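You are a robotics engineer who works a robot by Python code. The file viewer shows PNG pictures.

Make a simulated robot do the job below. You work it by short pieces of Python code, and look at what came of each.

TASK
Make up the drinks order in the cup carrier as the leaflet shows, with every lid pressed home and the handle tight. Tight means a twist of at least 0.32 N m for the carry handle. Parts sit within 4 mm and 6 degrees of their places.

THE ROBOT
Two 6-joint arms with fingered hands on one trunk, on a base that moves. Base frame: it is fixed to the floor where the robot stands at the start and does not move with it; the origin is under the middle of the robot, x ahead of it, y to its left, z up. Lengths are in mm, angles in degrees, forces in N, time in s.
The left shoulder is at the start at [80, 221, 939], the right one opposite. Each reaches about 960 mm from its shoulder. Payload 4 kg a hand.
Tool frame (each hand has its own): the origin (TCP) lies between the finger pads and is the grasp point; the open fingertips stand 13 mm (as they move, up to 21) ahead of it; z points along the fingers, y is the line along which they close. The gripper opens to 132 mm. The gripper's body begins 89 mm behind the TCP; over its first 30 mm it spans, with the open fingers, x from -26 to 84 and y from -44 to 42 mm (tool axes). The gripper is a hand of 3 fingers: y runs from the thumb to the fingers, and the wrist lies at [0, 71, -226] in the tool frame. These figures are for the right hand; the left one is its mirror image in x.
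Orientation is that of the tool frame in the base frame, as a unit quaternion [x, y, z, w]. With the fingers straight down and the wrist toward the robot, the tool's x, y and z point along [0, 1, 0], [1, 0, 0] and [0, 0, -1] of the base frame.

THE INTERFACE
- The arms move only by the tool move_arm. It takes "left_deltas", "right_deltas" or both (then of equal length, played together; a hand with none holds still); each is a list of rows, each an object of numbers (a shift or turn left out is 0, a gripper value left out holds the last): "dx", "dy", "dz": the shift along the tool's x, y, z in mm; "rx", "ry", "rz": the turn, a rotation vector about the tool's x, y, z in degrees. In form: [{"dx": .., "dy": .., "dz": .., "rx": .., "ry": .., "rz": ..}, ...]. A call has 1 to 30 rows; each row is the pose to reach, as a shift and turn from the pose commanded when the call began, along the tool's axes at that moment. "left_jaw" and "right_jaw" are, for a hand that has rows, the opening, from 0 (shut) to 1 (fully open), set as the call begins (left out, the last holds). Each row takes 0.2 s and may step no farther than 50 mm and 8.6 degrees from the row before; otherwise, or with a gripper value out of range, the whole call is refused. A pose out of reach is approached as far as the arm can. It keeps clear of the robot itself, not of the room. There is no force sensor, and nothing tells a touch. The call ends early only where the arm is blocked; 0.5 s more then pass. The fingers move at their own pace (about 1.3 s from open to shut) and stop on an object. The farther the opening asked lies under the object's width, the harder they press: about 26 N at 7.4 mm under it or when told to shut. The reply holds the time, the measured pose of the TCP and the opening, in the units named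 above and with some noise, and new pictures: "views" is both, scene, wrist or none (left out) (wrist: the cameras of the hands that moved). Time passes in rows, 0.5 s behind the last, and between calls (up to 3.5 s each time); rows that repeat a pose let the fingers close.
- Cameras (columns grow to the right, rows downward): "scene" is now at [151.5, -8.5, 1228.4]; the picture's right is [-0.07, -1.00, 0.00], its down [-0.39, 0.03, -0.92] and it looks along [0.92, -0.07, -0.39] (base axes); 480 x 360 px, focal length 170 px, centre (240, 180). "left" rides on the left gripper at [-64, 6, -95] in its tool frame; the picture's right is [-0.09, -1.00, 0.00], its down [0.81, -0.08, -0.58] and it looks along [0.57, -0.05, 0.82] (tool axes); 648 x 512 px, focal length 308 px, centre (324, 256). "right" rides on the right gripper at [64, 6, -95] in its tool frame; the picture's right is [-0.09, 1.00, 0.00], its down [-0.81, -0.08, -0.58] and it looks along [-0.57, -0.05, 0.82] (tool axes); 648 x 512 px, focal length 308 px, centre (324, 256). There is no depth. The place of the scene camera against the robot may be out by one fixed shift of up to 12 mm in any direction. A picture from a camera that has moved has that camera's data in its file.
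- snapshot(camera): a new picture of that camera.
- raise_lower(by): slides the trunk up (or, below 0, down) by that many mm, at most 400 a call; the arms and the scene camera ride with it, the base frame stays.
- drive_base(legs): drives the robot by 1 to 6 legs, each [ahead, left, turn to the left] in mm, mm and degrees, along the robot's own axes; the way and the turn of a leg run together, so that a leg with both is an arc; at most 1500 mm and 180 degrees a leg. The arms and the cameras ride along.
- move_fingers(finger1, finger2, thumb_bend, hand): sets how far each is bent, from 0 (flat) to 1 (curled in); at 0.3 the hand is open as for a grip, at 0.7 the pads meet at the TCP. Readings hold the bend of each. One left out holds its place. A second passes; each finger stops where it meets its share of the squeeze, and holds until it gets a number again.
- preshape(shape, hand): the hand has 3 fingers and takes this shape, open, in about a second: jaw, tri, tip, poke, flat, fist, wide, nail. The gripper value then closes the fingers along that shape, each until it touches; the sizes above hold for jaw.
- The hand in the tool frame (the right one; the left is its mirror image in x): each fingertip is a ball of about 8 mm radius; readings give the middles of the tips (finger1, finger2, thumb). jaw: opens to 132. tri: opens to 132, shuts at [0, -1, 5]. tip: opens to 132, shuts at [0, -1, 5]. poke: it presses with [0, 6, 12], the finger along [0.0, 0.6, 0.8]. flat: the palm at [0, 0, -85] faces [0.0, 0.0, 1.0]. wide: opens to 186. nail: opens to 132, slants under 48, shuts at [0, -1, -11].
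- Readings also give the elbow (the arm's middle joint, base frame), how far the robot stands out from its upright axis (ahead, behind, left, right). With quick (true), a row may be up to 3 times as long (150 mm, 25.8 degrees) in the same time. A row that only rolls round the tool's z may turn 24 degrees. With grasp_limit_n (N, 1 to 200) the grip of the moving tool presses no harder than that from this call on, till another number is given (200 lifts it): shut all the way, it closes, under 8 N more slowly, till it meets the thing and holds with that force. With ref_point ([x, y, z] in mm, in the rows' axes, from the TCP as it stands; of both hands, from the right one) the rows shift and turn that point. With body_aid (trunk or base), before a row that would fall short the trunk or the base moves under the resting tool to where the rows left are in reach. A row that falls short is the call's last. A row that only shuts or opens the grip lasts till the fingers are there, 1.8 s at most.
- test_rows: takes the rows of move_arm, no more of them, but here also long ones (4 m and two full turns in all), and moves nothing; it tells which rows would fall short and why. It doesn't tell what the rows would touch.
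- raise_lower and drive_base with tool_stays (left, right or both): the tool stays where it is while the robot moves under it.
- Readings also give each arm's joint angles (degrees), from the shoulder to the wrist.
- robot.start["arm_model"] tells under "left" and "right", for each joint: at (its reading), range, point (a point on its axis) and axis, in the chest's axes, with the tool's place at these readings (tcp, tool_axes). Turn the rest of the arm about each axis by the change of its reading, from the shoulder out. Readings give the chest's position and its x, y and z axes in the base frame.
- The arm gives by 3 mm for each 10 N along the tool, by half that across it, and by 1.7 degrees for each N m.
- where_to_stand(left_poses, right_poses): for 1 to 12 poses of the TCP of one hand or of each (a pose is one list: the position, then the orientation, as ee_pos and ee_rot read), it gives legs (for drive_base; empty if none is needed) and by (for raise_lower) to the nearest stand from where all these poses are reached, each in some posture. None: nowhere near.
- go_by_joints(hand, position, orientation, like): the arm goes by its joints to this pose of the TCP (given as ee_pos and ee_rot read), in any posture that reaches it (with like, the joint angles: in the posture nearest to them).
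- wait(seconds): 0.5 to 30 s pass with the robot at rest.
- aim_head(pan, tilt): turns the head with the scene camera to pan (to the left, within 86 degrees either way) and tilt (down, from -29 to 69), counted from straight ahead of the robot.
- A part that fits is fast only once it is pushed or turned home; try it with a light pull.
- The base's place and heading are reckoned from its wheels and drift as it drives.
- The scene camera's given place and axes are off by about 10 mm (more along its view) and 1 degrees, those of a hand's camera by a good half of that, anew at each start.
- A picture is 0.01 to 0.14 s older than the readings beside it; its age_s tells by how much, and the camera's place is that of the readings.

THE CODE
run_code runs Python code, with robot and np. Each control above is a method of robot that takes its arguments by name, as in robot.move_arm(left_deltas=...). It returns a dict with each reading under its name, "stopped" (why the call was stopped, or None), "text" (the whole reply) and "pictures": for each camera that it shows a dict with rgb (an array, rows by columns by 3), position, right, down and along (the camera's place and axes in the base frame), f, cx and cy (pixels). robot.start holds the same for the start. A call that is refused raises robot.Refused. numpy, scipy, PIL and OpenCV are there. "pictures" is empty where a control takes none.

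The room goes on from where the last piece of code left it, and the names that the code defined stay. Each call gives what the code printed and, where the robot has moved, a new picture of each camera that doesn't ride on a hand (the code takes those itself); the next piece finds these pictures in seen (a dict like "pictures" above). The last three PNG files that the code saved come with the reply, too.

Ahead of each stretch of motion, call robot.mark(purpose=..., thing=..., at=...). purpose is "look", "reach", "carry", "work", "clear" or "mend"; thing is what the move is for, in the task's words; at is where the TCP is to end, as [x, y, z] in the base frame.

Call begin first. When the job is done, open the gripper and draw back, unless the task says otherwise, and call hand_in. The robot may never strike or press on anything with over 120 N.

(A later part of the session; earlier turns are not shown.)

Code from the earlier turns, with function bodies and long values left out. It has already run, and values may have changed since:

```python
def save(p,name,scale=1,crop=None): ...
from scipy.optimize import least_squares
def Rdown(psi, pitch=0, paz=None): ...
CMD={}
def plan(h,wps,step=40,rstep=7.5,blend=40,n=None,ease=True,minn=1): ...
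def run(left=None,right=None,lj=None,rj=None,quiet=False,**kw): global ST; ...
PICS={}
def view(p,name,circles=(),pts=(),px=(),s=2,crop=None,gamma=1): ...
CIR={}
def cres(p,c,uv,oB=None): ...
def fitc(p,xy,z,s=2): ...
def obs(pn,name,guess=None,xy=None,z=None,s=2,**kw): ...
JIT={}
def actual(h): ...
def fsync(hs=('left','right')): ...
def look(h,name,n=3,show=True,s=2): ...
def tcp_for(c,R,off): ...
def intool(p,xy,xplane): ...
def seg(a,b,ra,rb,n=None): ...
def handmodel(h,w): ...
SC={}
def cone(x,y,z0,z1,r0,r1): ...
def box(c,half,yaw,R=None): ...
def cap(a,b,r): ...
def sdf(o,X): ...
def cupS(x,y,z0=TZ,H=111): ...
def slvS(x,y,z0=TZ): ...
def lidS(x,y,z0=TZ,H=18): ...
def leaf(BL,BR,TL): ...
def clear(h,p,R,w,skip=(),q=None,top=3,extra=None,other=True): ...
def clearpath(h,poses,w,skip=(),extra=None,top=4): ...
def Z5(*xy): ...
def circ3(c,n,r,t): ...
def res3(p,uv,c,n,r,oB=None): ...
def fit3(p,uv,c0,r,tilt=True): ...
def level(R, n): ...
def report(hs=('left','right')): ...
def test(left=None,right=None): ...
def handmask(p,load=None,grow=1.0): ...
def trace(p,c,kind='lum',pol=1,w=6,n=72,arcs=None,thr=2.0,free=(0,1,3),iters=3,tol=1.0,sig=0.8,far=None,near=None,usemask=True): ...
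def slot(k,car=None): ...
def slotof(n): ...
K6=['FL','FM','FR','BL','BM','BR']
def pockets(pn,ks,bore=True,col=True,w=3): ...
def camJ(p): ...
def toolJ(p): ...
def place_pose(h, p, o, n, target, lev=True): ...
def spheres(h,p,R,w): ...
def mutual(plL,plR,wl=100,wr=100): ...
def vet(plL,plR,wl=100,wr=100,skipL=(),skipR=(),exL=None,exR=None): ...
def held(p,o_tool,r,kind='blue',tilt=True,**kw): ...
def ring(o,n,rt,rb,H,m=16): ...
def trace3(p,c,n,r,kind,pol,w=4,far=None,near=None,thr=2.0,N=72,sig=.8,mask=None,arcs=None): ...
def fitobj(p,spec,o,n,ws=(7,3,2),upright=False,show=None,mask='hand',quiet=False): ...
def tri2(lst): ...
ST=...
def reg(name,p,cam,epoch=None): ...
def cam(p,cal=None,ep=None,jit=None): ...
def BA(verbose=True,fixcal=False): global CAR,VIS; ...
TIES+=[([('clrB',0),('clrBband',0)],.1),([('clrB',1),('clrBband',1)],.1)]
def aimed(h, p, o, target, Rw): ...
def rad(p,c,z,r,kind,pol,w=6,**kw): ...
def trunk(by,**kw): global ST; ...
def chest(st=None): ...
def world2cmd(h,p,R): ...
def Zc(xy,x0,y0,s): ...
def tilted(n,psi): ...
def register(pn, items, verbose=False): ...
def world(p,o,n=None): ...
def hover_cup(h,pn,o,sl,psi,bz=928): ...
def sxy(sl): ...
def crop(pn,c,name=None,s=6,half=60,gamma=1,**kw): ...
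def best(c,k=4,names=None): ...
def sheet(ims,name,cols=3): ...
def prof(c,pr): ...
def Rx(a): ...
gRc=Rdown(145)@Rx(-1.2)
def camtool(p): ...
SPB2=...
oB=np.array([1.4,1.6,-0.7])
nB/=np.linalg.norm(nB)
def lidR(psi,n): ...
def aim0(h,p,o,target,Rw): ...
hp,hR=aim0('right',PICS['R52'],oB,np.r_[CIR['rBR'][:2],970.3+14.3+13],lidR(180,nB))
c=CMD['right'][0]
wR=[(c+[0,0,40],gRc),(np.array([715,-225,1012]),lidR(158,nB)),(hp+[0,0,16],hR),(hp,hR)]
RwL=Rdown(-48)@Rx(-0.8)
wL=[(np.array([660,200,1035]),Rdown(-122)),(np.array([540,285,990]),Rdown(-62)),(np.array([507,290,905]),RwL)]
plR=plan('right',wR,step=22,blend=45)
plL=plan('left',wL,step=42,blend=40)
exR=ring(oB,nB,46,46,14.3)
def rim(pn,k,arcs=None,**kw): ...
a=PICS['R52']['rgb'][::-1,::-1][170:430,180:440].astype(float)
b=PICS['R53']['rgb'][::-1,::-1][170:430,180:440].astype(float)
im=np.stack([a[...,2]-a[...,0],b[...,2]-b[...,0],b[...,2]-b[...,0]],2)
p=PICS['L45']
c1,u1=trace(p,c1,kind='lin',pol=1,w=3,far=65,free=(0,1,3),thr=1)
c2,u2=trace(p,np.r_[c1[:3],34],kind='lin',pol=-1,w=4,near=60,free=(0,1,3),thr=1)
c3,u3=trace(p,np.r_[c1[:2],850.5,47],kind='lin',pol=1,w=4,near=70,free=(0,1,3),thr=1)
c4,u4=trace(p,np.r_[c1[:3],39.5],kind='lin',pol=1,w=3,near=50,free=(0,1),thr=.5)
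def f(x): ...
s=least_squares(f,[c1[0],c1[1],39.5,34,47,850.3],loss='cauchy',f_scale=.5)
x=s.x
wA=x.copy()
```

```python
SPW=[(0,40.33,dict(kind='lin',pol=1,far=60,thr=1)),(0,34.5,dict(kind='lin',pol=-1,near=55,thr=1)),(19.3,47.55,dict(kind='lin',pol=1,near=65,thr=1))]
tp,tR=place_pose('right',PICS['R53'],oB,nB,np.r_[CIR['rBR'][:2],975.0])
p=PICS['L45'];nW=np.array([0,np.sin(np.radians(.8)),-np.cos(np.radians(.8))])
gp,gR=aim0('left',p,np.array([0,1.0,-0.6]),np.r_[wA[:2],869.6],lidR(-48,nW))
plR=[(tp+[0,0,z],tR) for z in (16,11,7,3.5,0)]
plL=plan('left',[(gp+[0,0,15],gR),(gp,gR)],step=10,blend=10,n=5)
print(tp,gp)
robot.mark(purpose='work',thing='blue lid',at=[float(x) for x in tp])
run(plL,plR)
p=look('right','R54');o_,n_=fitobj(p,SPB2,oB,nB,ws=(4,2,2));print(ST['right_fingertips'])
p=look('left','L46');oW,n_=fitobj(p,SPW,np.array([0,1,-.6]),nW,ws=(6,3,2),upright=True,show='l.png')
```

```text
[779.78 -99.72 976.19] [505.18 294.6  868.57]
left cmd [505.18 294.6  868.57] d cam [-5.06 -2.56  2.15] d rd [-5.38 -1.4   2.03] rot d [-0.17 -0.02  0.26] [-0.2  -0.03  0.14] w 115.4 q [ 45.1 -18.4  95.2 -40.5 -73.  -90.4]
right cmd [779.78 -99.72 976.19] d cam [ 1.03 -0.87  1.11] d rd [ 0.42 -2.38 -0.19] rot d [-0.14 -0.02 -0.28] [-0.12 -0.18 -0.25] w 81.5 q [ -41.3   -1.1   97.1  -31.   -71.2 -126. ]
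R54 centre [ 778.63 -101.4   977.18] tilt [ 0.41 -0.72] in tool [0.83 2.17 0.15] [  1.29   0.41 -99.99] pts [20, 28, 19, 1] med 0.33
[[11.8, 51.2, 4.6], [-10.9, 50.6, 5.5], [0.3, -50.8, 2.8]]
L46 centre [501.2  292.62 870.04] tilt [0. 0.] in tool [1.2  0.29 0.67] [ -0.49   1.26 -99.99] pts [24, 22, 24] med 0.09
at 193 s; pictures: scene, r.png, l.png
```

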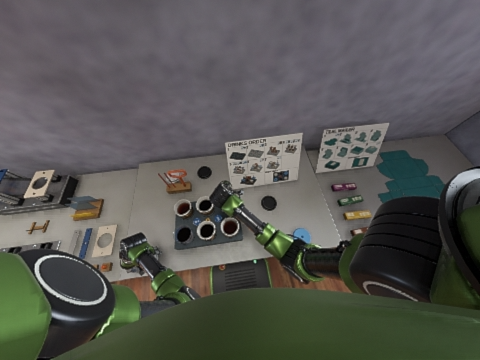

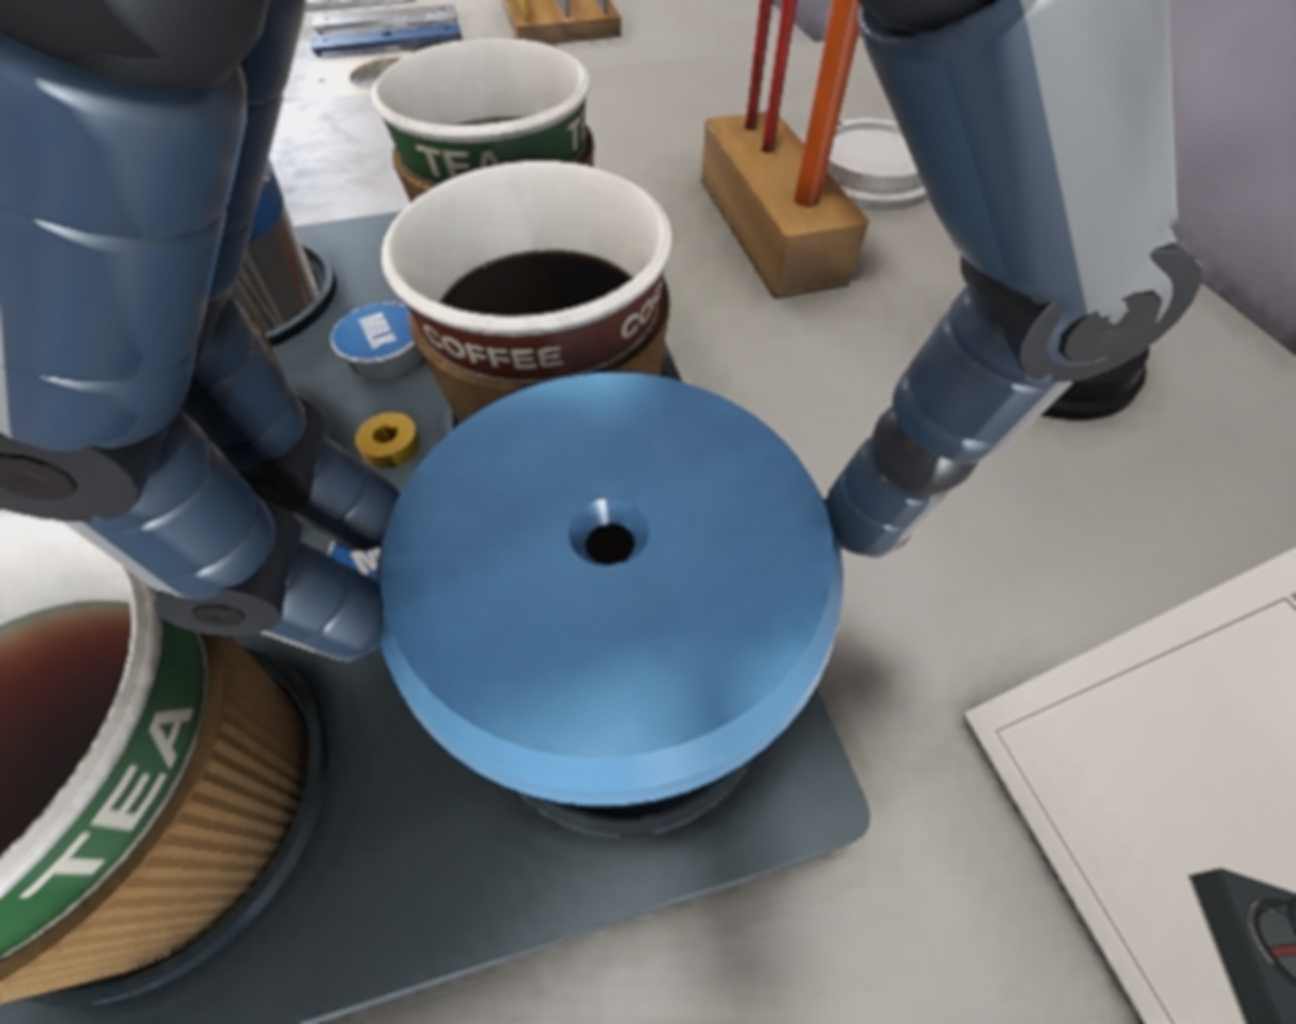

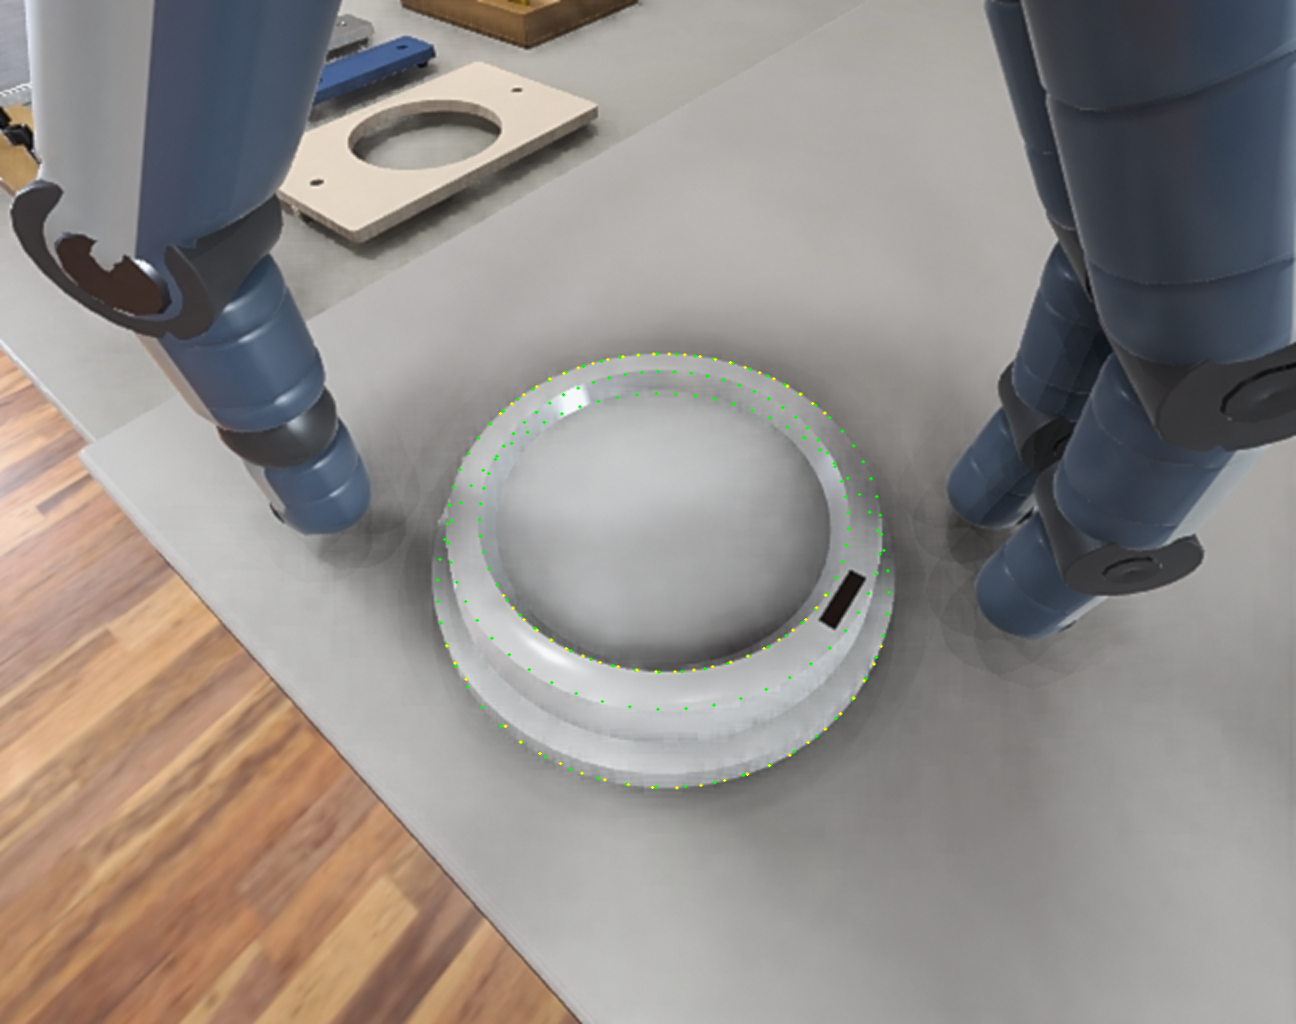

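```python
c=CMD['right'][0];cl=CMD['left'][0]+np.array([0.8,0.9,-1.6])
robot.mark(purpose='work',thing='blue lid',at=[float(c[0]),float(c[1]),float(c[2]-6)])
run([(cl,gR)]*6,[(c+[0,0,-z],tR) for z in (1.5,3,4.5,6,6,6)],lj=0,grasp_limit_n=12)
p=look('right','R55');o_,n_=fitobj(p,SPB2,oB,nB,ws=(6,3,2));print(ST['right_fingertips'])
p=look('left','L47');oW,nW0=fitobj(p,SPW,oW,nW,ws=(6,3,2),upright=True,show='l.png');print(ST['left_fingertips'])
```

```text
left cmd [505.98 295.5  866.97] d cam [-4.04 -1.42  1.87] d rd [-5.18 -1.8   3.53] rot d [-0.18 -0.06  0.2 ] [-0.2  -0.03  0.14] w 78.8 q [ 45.  -18.1  94.7 -40.6 -72.9 -90.2]
right cmd [779.78 -99.72 970.19] d cam [0.69 0.14 3.93] d rd [ 0.72 -2.08  3.31] rot d [ 0.11 -0.39 -0.33] [ 0.12 -0.42 -0.33] w 84.1 q [ -41.3   -1.1   96.6  -31.4  -70.5 -125.5]
R55 centre [ 779.21 -100.39  975.89] tilt [-1.1   0.39] in tool [ 0.82  1.26 -1.76] [ -1.05   2.42 -99.97] pts [6, 29, 27, 4] med 0.31
[[11.8, 51.2, 4.6], [-10.9, 50.6, 5.5], [0.7, -51.7, 4.2]]
L47 centre [500.45 295.82 869.75] tilt [-0.  0.] in tool [ 0.07 -2.28 -0.94] [ -0.45   1.32 -99.99] pts [24, 22, 23] med 0.09
[[-11.9, 45.5, 4.8], [12.2, 45.0, 4.9], [0.4, -51.9, 4.1]]
at 195 s; pictures: scene, r.png, l.png
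```

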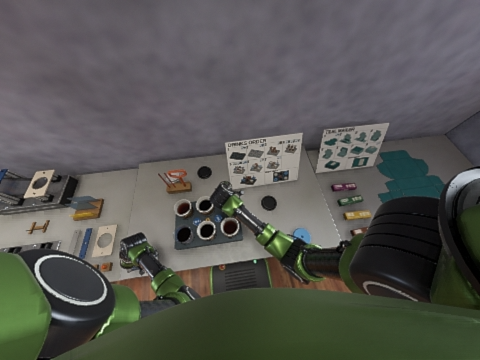

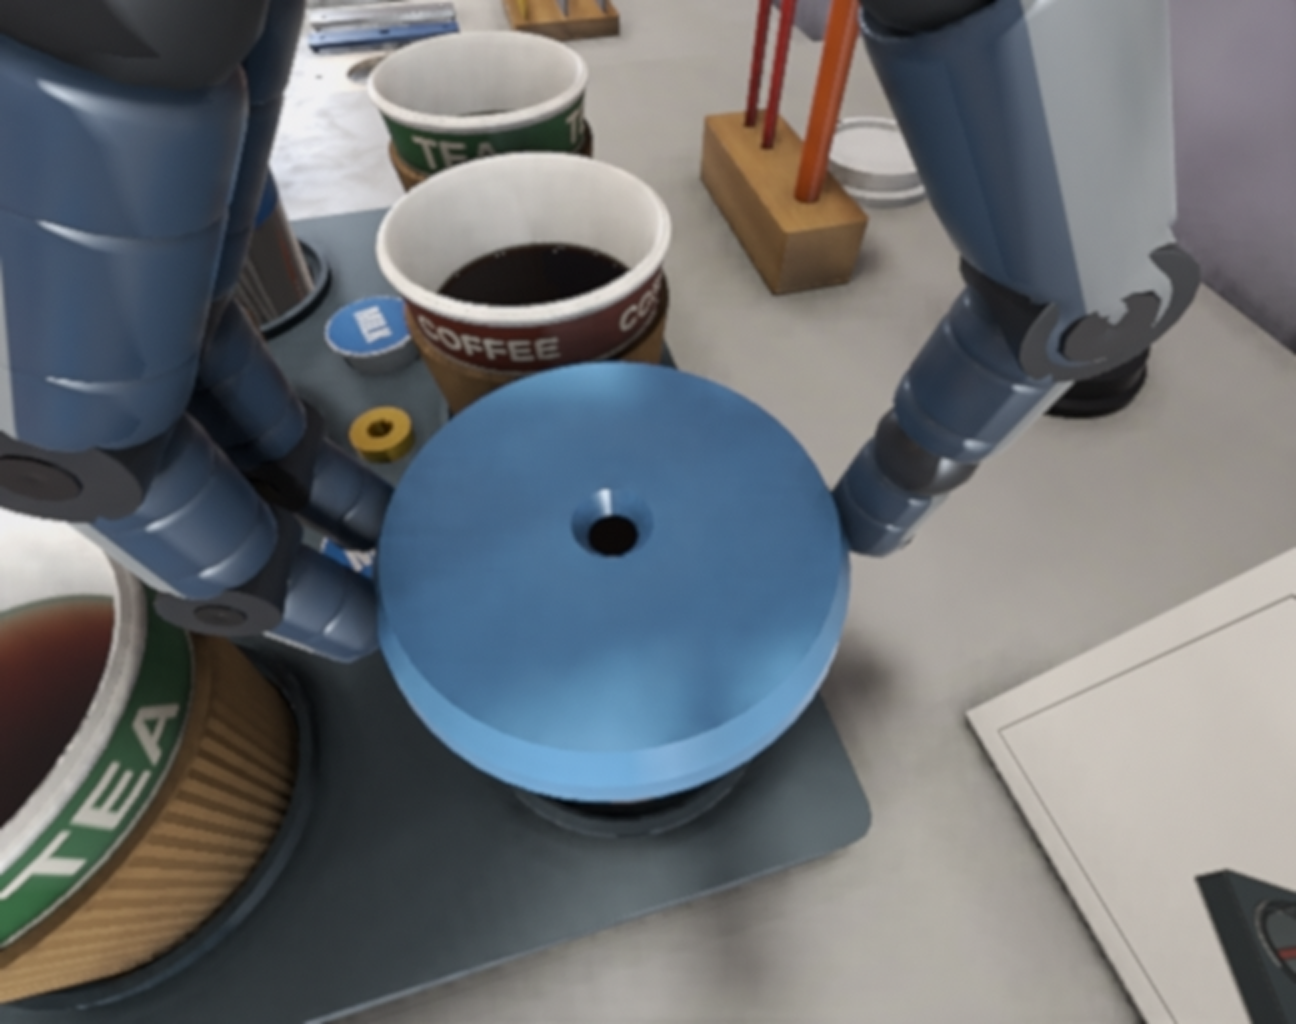

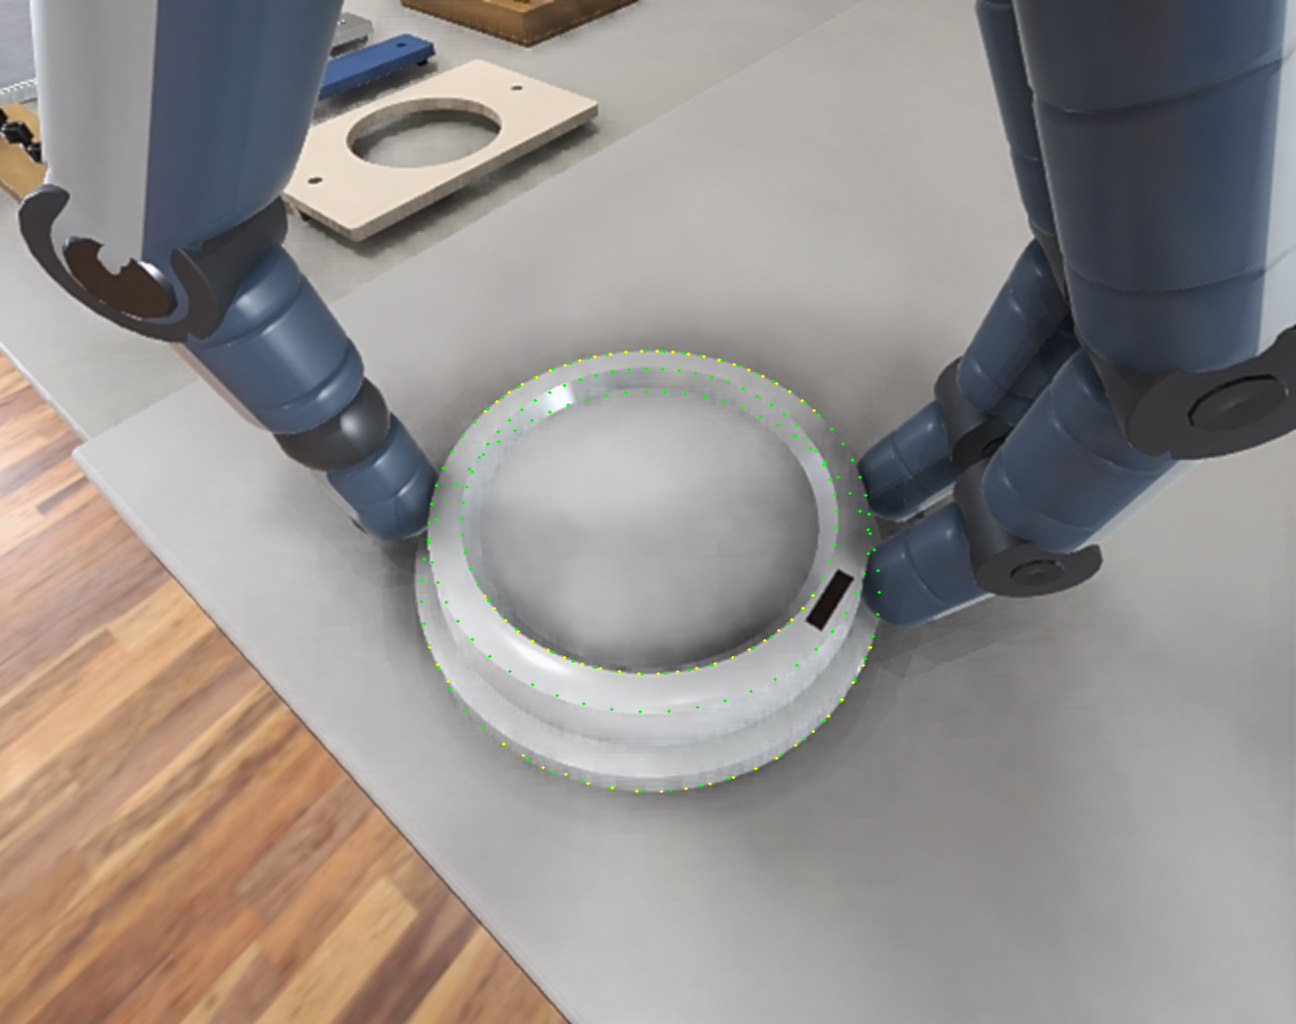

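```python
oW0=oW.copy();cl=CMD['left'][0]
robot.mark(purpose='carry',thing='white lid',at=[745.,126.5,982.])
run([(cl+[0,0,z],gR) for z in (3,9,17,26)],None)
p=look('left','L48');oW,n_=fitobj(p,SPW,oW0,nW0,ws=(6,3,2),show='l.png');print(ST['left_fingertips'])
o_,n0_=fitobj(PICS['L47'],SPW,oW0,nW0,ws=(3,2))
```

```text
left cmd [505.98 295.5  892.97] d cam [-3.3  -0.65  0.43] d rd [-3.78 -2.4   1.43] rot d [-0.22 -0.05  0.24] [-0.3  -0.08  0.24] w 73.7 q [ 45.  -19.2 100.  -39.8 -76.1 -93.1]
L48 centre [501.38 296.32 893.6 ] tilt [-0.    0.12] in tool [ 0.03 -1.96 -0.22] [ -0.37   1.2  -99.99] pts [22, 22, 26] med 0.08
[[-11.5, 43.5, 4.5], [11.8, 44.3, 4.9], [-0.1, -47.6, 4.2]]
L47 centre [500.41 295.84 869.79] tilt [-0.08  0.15] in tool [ 0.05 -2.32 -0.98] [ -0.37   1.03 -99.99] pts [24, 22, 22] med 0.08
at 197 s; pictures: scene, l.png
```

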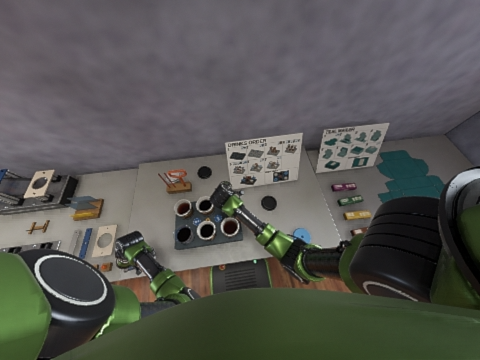

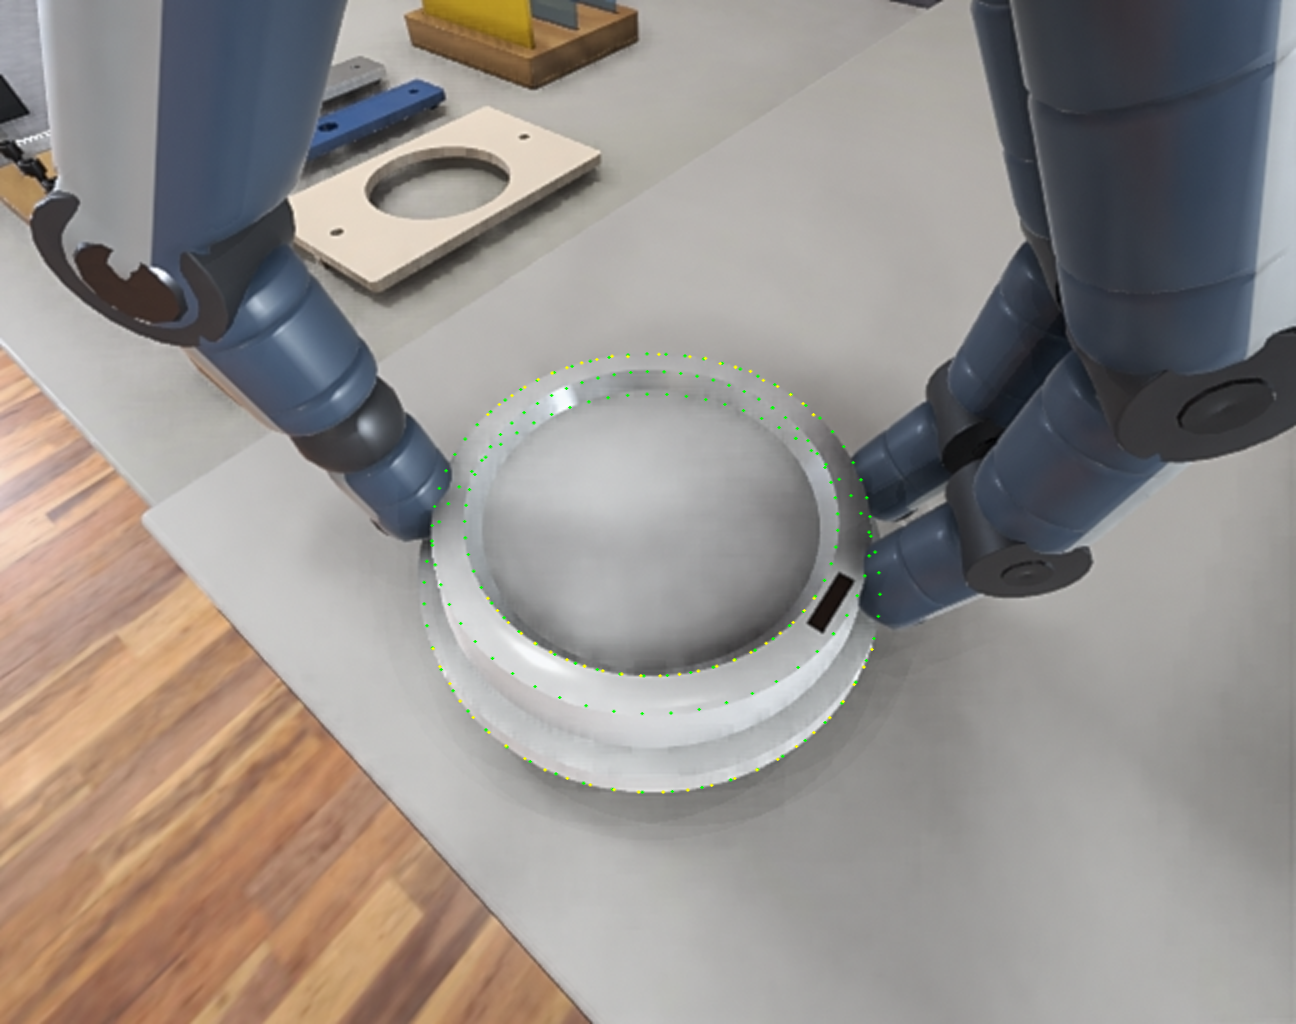

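```python
nW=n_.copy()
hp,hR=aim0('left',PICS['L48'],oW,np.r_[CIR['rBL'][:2],969.3+19.3+13],lidR(-166,nW))
cl=CMD['left'][0]
wL=[(cl+[8,0,50],lidR(-54,nW)),(np.array([625,265,1015]),lidR(-100,nW)),(hp+[0,0,16],hR),(hp,hR)]
plL=plan('left',wL,step=30,blend=45);n=len(plL)
c=CMD['right'][0]
plR=[(c,tR)]*(n-6)+[(c+[0,0,z],tR) for z in (3,6,9,12,15,16)]
print(n,hp)
exL=ring(oW,nW,42,47.5,19.3)
if vet(plL,plR,75,84,exL=exL,skipL=('wlA',),skipR=('cBR',)):
    SC.pop('wlA',None)
    run(plL,plR)
    p=look('right','R56');o_,n_=fitobj(p,SPB2,oB+[0,0,-1],nB,ws=(6,3,2));print(ST['right_fingertips'])
    p=look('left','L49');oW,nW=fitobj(p,SPW,oW,nW,ws=(4,3,2));print(ST['left_fingertips'])
```

```text
19 [ 746.34  126.48 1000.97]
left rows 19 worst err 12.3 min margin 0.0
left clearance [(11.7, 'cBL', 'load', 18), (27.1, 'cBM', 'load', 18), (37.1, 'sBL', 'load', 18), (37.7, 'cFL', 'load', 13)]
right rows 19 worst err 0.0 min margin 42.7
right clearance [(25.4, 'cFR', 'fingerT', 0), (34.7, 'sFR', 'fingerT', 0), (53.2, 'cBM', 'fingerT', 0), (57.0, 'sBM', 'fingerT', 0)]
between arms (np.float64(96.6), 18)
left hand would fall short: row 18, 19 (row 18: joint 6 at its end (1 is at the shoulder); short by 16.0 mm and 6.0 degrees; no clear posture reaches the last pose from here; it does with the base 71.0 mm ahead and 71.0 to the left; it does with the tool turned by [-8.0, -13.0, 0.0] degrees about the base axes; with body_aid the robot looks for a place from which the rows are in reach)
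left fingertips at the last pose, as now bent (base frame): [[698.0, 127.0, 998.0], [703.0, 103.0, 998.0], [789.0, 137.0, 999.0]]
right fingertips at the last pose, as now bent (base frame): [[729.0, -113.0, 979.0], [730.0, -89.0, 979.0], [833.0, -101.0, 979.0]]
at 197 s; pictures: scene
```

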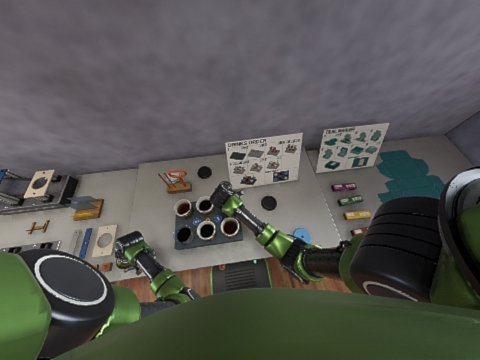

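```python
hp,hR=aim0('left',PICS['L48'],oW,np.r_[CIR['rBL'][:2],969.3+19.3+13],lidR(-145,nW))
wL=[(cl+[8,0,50],lidR(-54,nW)),(np.array([625,265,1015]),lidR(-95,nW)),(hp+[0,0,16],hR),(hp,hR)]
plL=plan('left',wL,step=30,blend=45);n=len(plL)
plR=[(c,tR)]*(n-6)+[(c+[0,0,z],tR) for z in (3,6,9,12,15,16)]
if vet(plL,plR,75,84,exL=exL,skipL=('wlA',),skipR=('cBR',)):
    SC.pop('wlA',None)
    run(plL,plR)
    p=look('right','R56');o_,n_=fitobj(p,SPB2,oB+[0,0,-1],nB,ws=(6,3,2));print(ST['right_fingertips'])
    p=look('left','L49');oW,nW=fitobj(p,SPW,oW,nW,ws=(4,3,2));print(ST['left_fingertips'])
```

```text
left rows 16 worst err 0.0 min margin 21.9
left clearance [(11.7, 'cBL', 'load', 15), (26.9, 'cBM', 'load', 15), (37.1, 'sBL', 'load', 15), (38.3, 'cFL', 'load', 11)]
right rows 16 worst err 0.0 min margin 42.7
right clearance [(25.4, 'cFR', 'fingerT', 0), (34.7, 'sFR', 'fingerT', 0), (53.2, 'cBM', 'fingerT', 0), (57.0, 'sBM', 'fingerT', 0)]
between arms (np.float64(71.9), 15)
left cmd [ 746.63  125.83 1000.97] d cam [-3.18 -1.89  0.77] d rd [-2.73 -0.03  2.63] rot d [-0.38 -0.39  0.06] [-0.21 -0.25  0.06] w 73.7 q [  -1.   -15.   114.9  -18.6  -64.7 -150.1]
right cmd [779.78 -99.72 986.19] d cam [ 1.47 -0.49 -3.21] d rd [-0.18 -1.58 -3.79] rot d [-0.09 -0.13 -0.42] [-0.12 -0.34 -0.33] w 84.6 q [ -41.5   -1.3   98.5  -31.2  -72.2 -126.4]
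R56 centre [ 779.84 -100.49  985.67] tilt [1.43 1.33] in tool [ 0.3   1.44 -2.67] [ -2.39  -1.55 -99.96] pts [19, 29, 15, 3] med 0.30
[[12.4, 51.4, 5.9], [-10.9, 50.6, 5.5], [0.7, -51.7, 4.2]]
L49 centre [ 745.18  125.11 1002.2 ] tilt [-0.62  0.33] in tool [-0.03 -2.   -0.57] [ -0.34   1.24 -99.99] pts [13, 22, 24] med 0.09
[[-11.5, 43.5, 4.5], [11.8, 44.3, 4.9], [-0.1, -47.6, 4.2]]
at 201 s; pictures: scene, r.png, l.png
```

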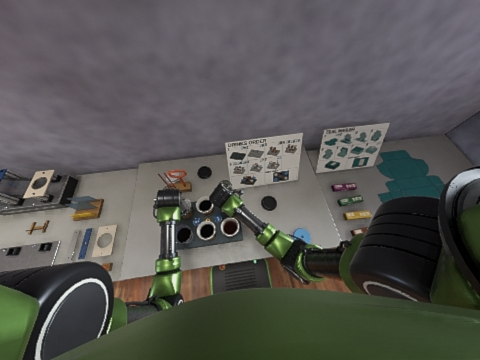

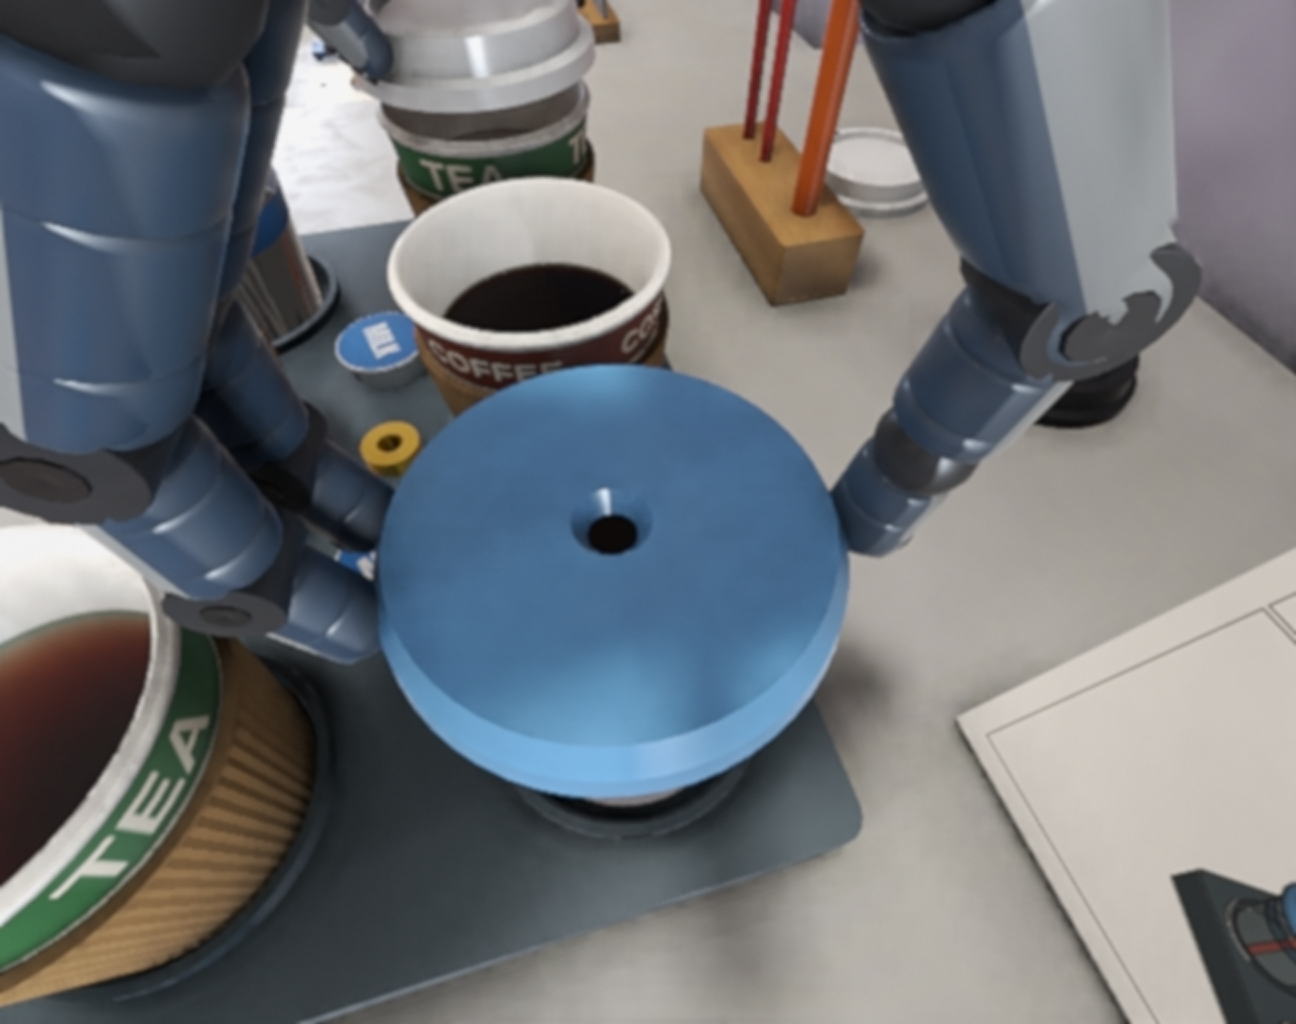

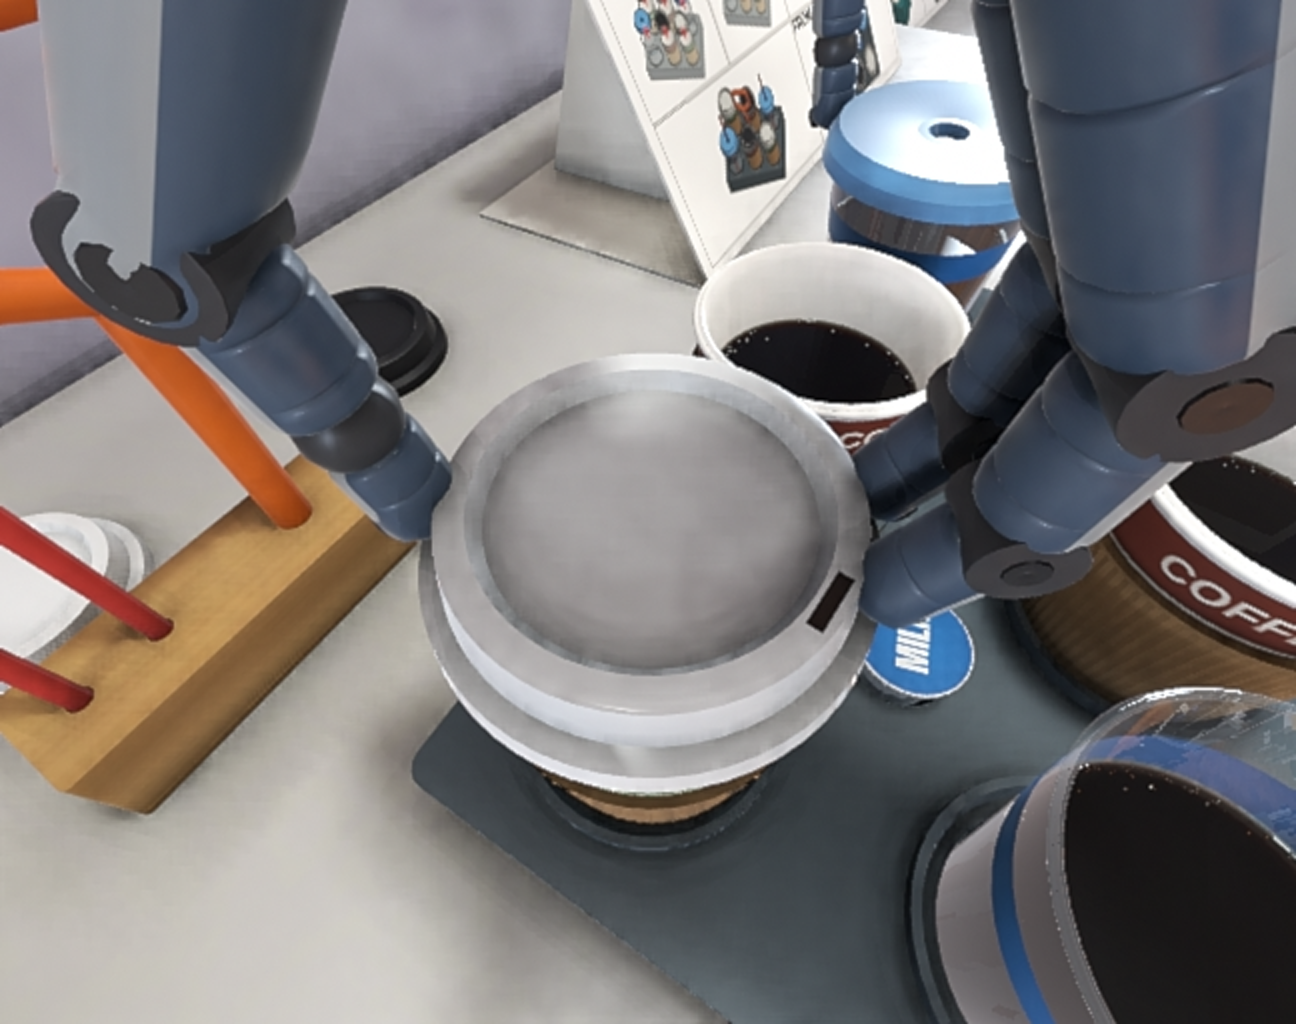

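```python
p=PICS['L49'];handmask(p,ring(oW,nW,42,47.5,19.3))
rim('L49','BM');obs('L49','creamLw',kind='blue',w=4,free=(0,1));obs('L49','blA',kind='lin',pol=-1,w=4,near=70,free=(0,1));rim('L49','FM')
BA(verbose=[]);print(JIT['L49'])
c=CIR['rBR']
cb,ub=trace(p,np.r_[c[:2],955,40.0],kind='blue',pol=-1,w=7,arcs=[(55,120)],free=(2,),usemask=False);print('band top',cb,len(ub))
cl_,ul=trace(p,np.r_[c[:2],971,46.2],kind='blue',pol=1,w=5,arcs=[(55,120)],free=(2,),usemask=False);print('lid bottom',cl_,len(ul))
view(p,'l.png',circles=[np.r_[c[:2],970.3-22.5,40],np.r_[c[:2],970.3,42.6]],px=[ub,ul],crop=(380,20,540,170),s=7)
for pn in ('L44','L43'):
    print(trace(PICS[pn],np.r_[c[:2],948,40.0],kind='blue',pol=-1,w=5,arcs=[(55,130)],free=(2,),usemask=False)[0])
print(world(p,oW,nW),CIR['rBL'])
```

```text
L49 rBM [763.74  12.4  968.5   44.29] 37
L49 creamLw [689.22  58.18 903.35  18.05] 37
L49 blA [1020.85   63.09  851.14   47.18] 12
L49 rFM [633.46  -6.32 968.    44.35] 9
L [ 0.77 -5.24 -0.83 -0.4   0.89  0.71] R [-3.71  0.89 -4.67  0.62 -0.95  0.51] ep1 [-0.21  0.87  0.03] car [697.38   3.11   8.69 132.16 115.24] [0.32 0.29 0.05]
worst px [(('L49', 'rFM'), 1.48), (('L1', 'hdb'), 1.44), (('L2', 'slvM'), 1.43), (('L19', 'bBLb'), 1.37), (('L43', 'rBM'), 1.36)]
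[ 0.12 -0.07 -0.58  0.11  0.   -0.08]
band top [ 779.74 -100.57  954.28   40.  ] 14
lid bottom [ 779.74 -100.57  969.78   46.2 ] 14
[ 779.74 -100.57  948.26   40.  ]
[ 779.74 -100.57  946.73   40.  ]
(array([ 744.9 ,  125.64, 1002.5 ]), array([-0.01,  0.  ,  1.  ])) [744.94 126.27 967.44  44.35]
at 201 s; pictures: l.png
```

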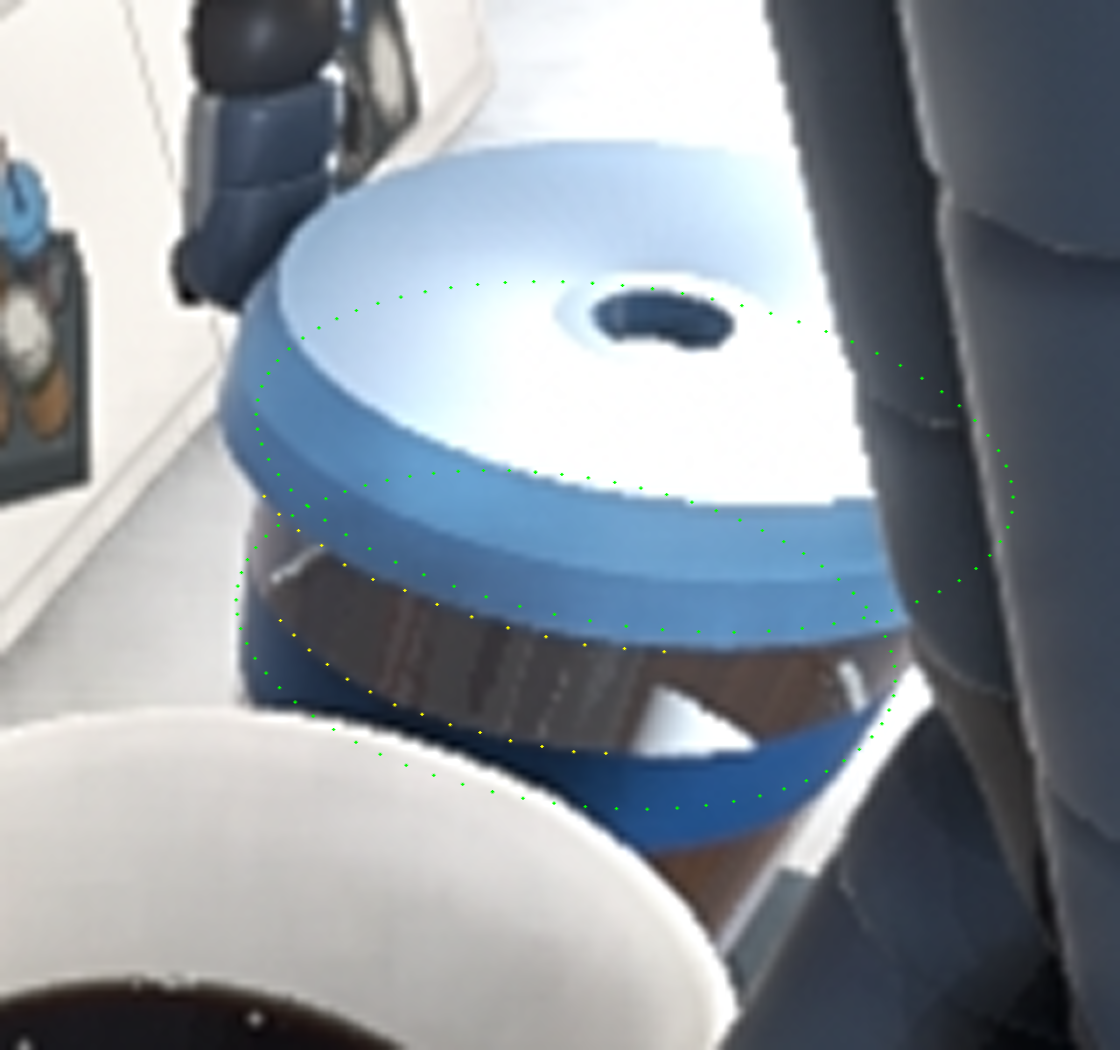

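```python
tp,tRl=place_pose('left',PICS['L49'],oW,nW,np.r_[CIR['rBL'][:2],976.5])
print(tp)
plL=[(tp+[0,0,z],tRl) for z in (20,15,11,8,5,2.5,0,0)]
c=CMD['right'][0]
plR=[(c+[0,0,-z],tR) for z in (3,6,8.5,10)]
robot.mark(purpose='work',thing='white lid',at=[float(x) for x in tp])
run(plL,plR)
p=look('right','R57');print(ST['right_fingertips'])
p=look('left','L50');o_,n_=fitobj(p,SPW,oW,nW,ws=(6,3,2));print(ST['left_fingertips'])
```

```text
[746.66 126.46 974.98]
left cmd [746.66 126.46 974.98] d cam [-1.93 -1.87  5.45] d rd [-2.16 -1.06  6.22] rot d [-0.29 -0.2   0.02] [-0.26 -0.1   0.06] w 73.2 q [  -1.1  -14.4  110.9  -19.5  -62.1 -149. ]
right cmd [779.78 -99.72 976.19] d cam [ 1.36  0.15 -1.6 ] d rd [-1.18 -0.18 -2.29] rot d [-0.   -0.36 -0.42] [-0.12 -0.34 -0.33] w 84.6 q [ -41.5   -1.1   96.7  -31.4  -70.9 -125.5]
[[12.4, 51.4, 5.9], [-10.9, 50.6, 5.5], [0.7, -51.7, 4.2]]
L50 centre [746.18 125.59 981.5 ] tilt [ 0.13 -0.1 ] in tool [-0.01 -1.74 -1.09] [ -0.2    1.24 -99.99] pts [15, 22, 26] med 0.10
[[-12.0, 43.7, 5.0], [11.8, 44.3, 4.9], [0.4, -46.9, 3.9]]
at 204 s; pictures: scene, r.png, l.png
```

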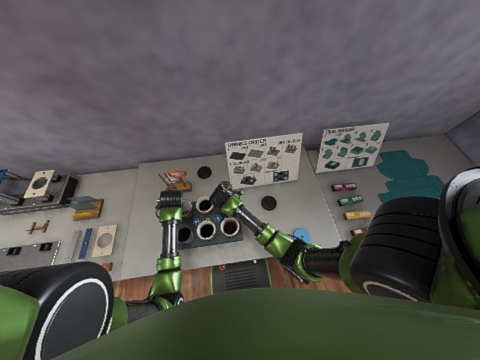

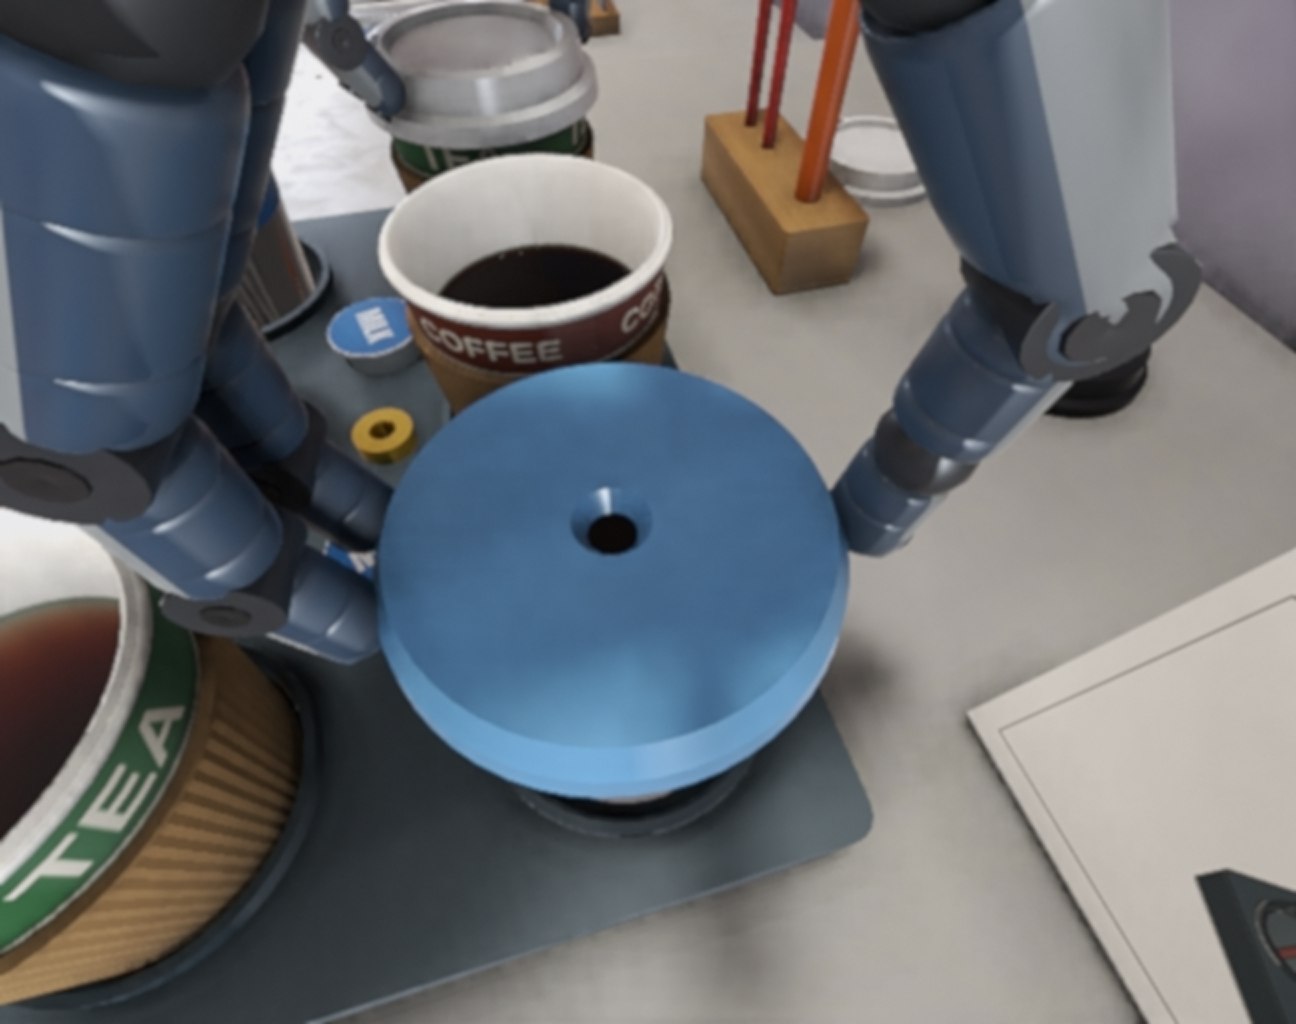

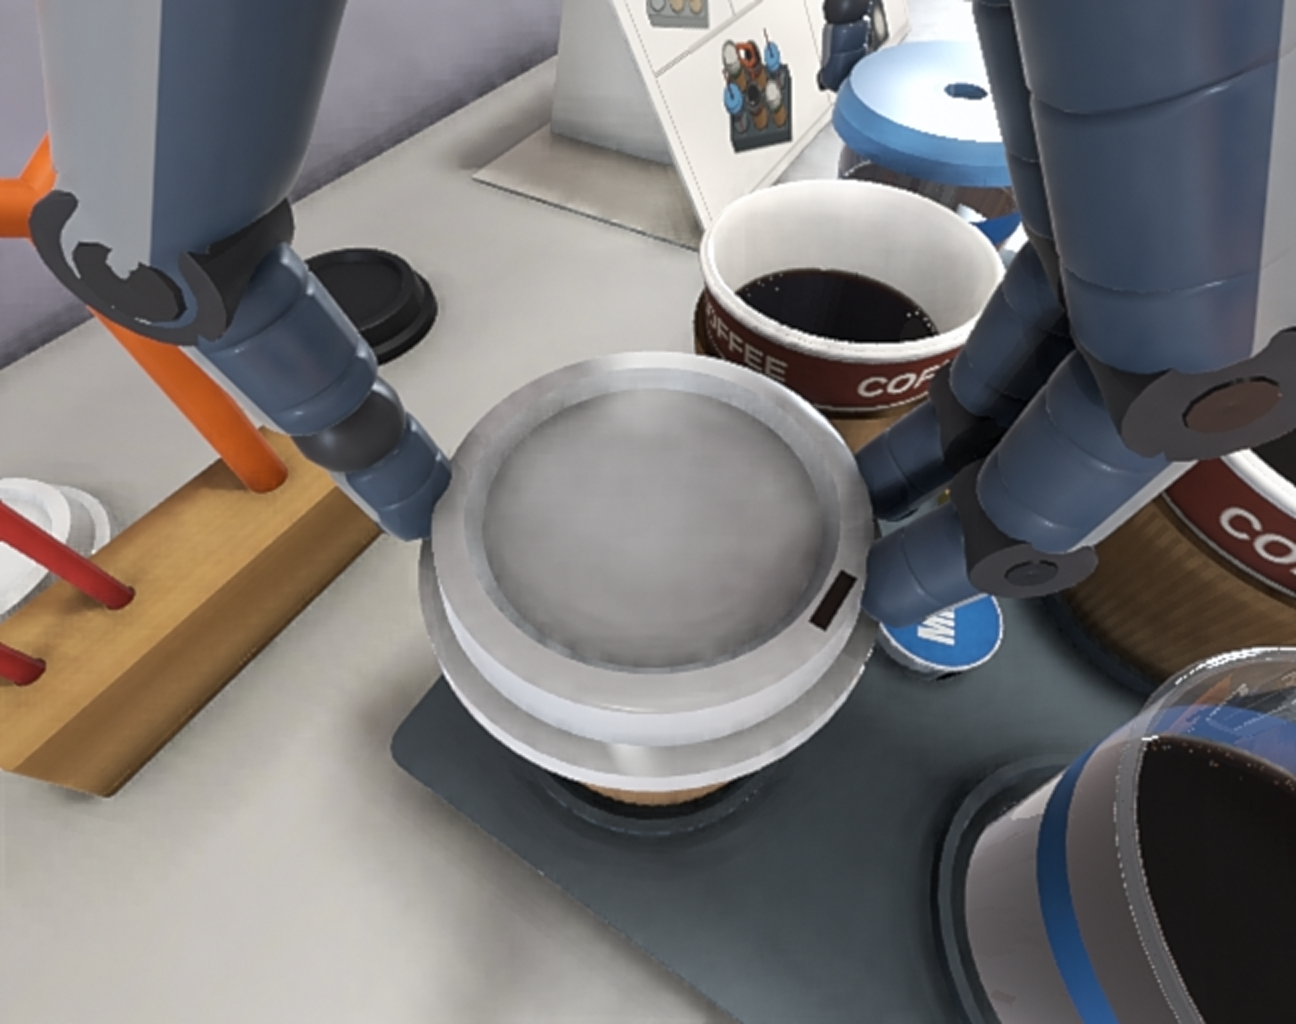

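```python
plL=[(tp+[0,0,z],tRl) for z in (-2,-3.5,-3.5,1,5,9,12)]
run(plL,[CMD['right']],rj=0.79)
p=look('right','R58');view(p,'r.png',crop=(150,0,350,130),s=6)
view(PICS['R57'],'a.png',crop=(150,0,350,130),s=6)
p=look('left','L51');o_,n_=fitobj(p,SPW,oW,nW,ws=(6,3,2));print(ST['left_fingertips'])
```

```text
left cmd [746.66 126.46 986.98] d cam [-2.43 -1.88  0.  ] d rd [-3.26  0.24 -0.48] rot d [-0.12 -0.2   0.01] [-0.01 -0.36  0.06] w 73.0 q [  -1.3  -14.7  112.3  -19.6  -63.  -149.1]
right cmd [779.78 -99.72 976.19] d cam [ 2.48 -0.8  -2.57] d rd [ 1.32 -2.38 -3.79] rot d [-0.16 -0.34 -0.31] [-0.12 -0.34 -0.33] w 105.1 q [ -41.4   -1.2   96.8  -31.4  -70.8 -125.6]
L51 centre [746.01 125.78 987.59] tilt [ 0.08 -0.05] in tool [ 0.02 -2.14 -0.63] [ -0.57   1.1  -99.99] pts [15, 22, 25] med 0.09
[[-12.5, 42.4, 5.0], [11.8, 44.3, 4.9], [-0.2, -48.3, 3.9]]
at 206 s; pictures: scene, r.png, a.png, l.png
```

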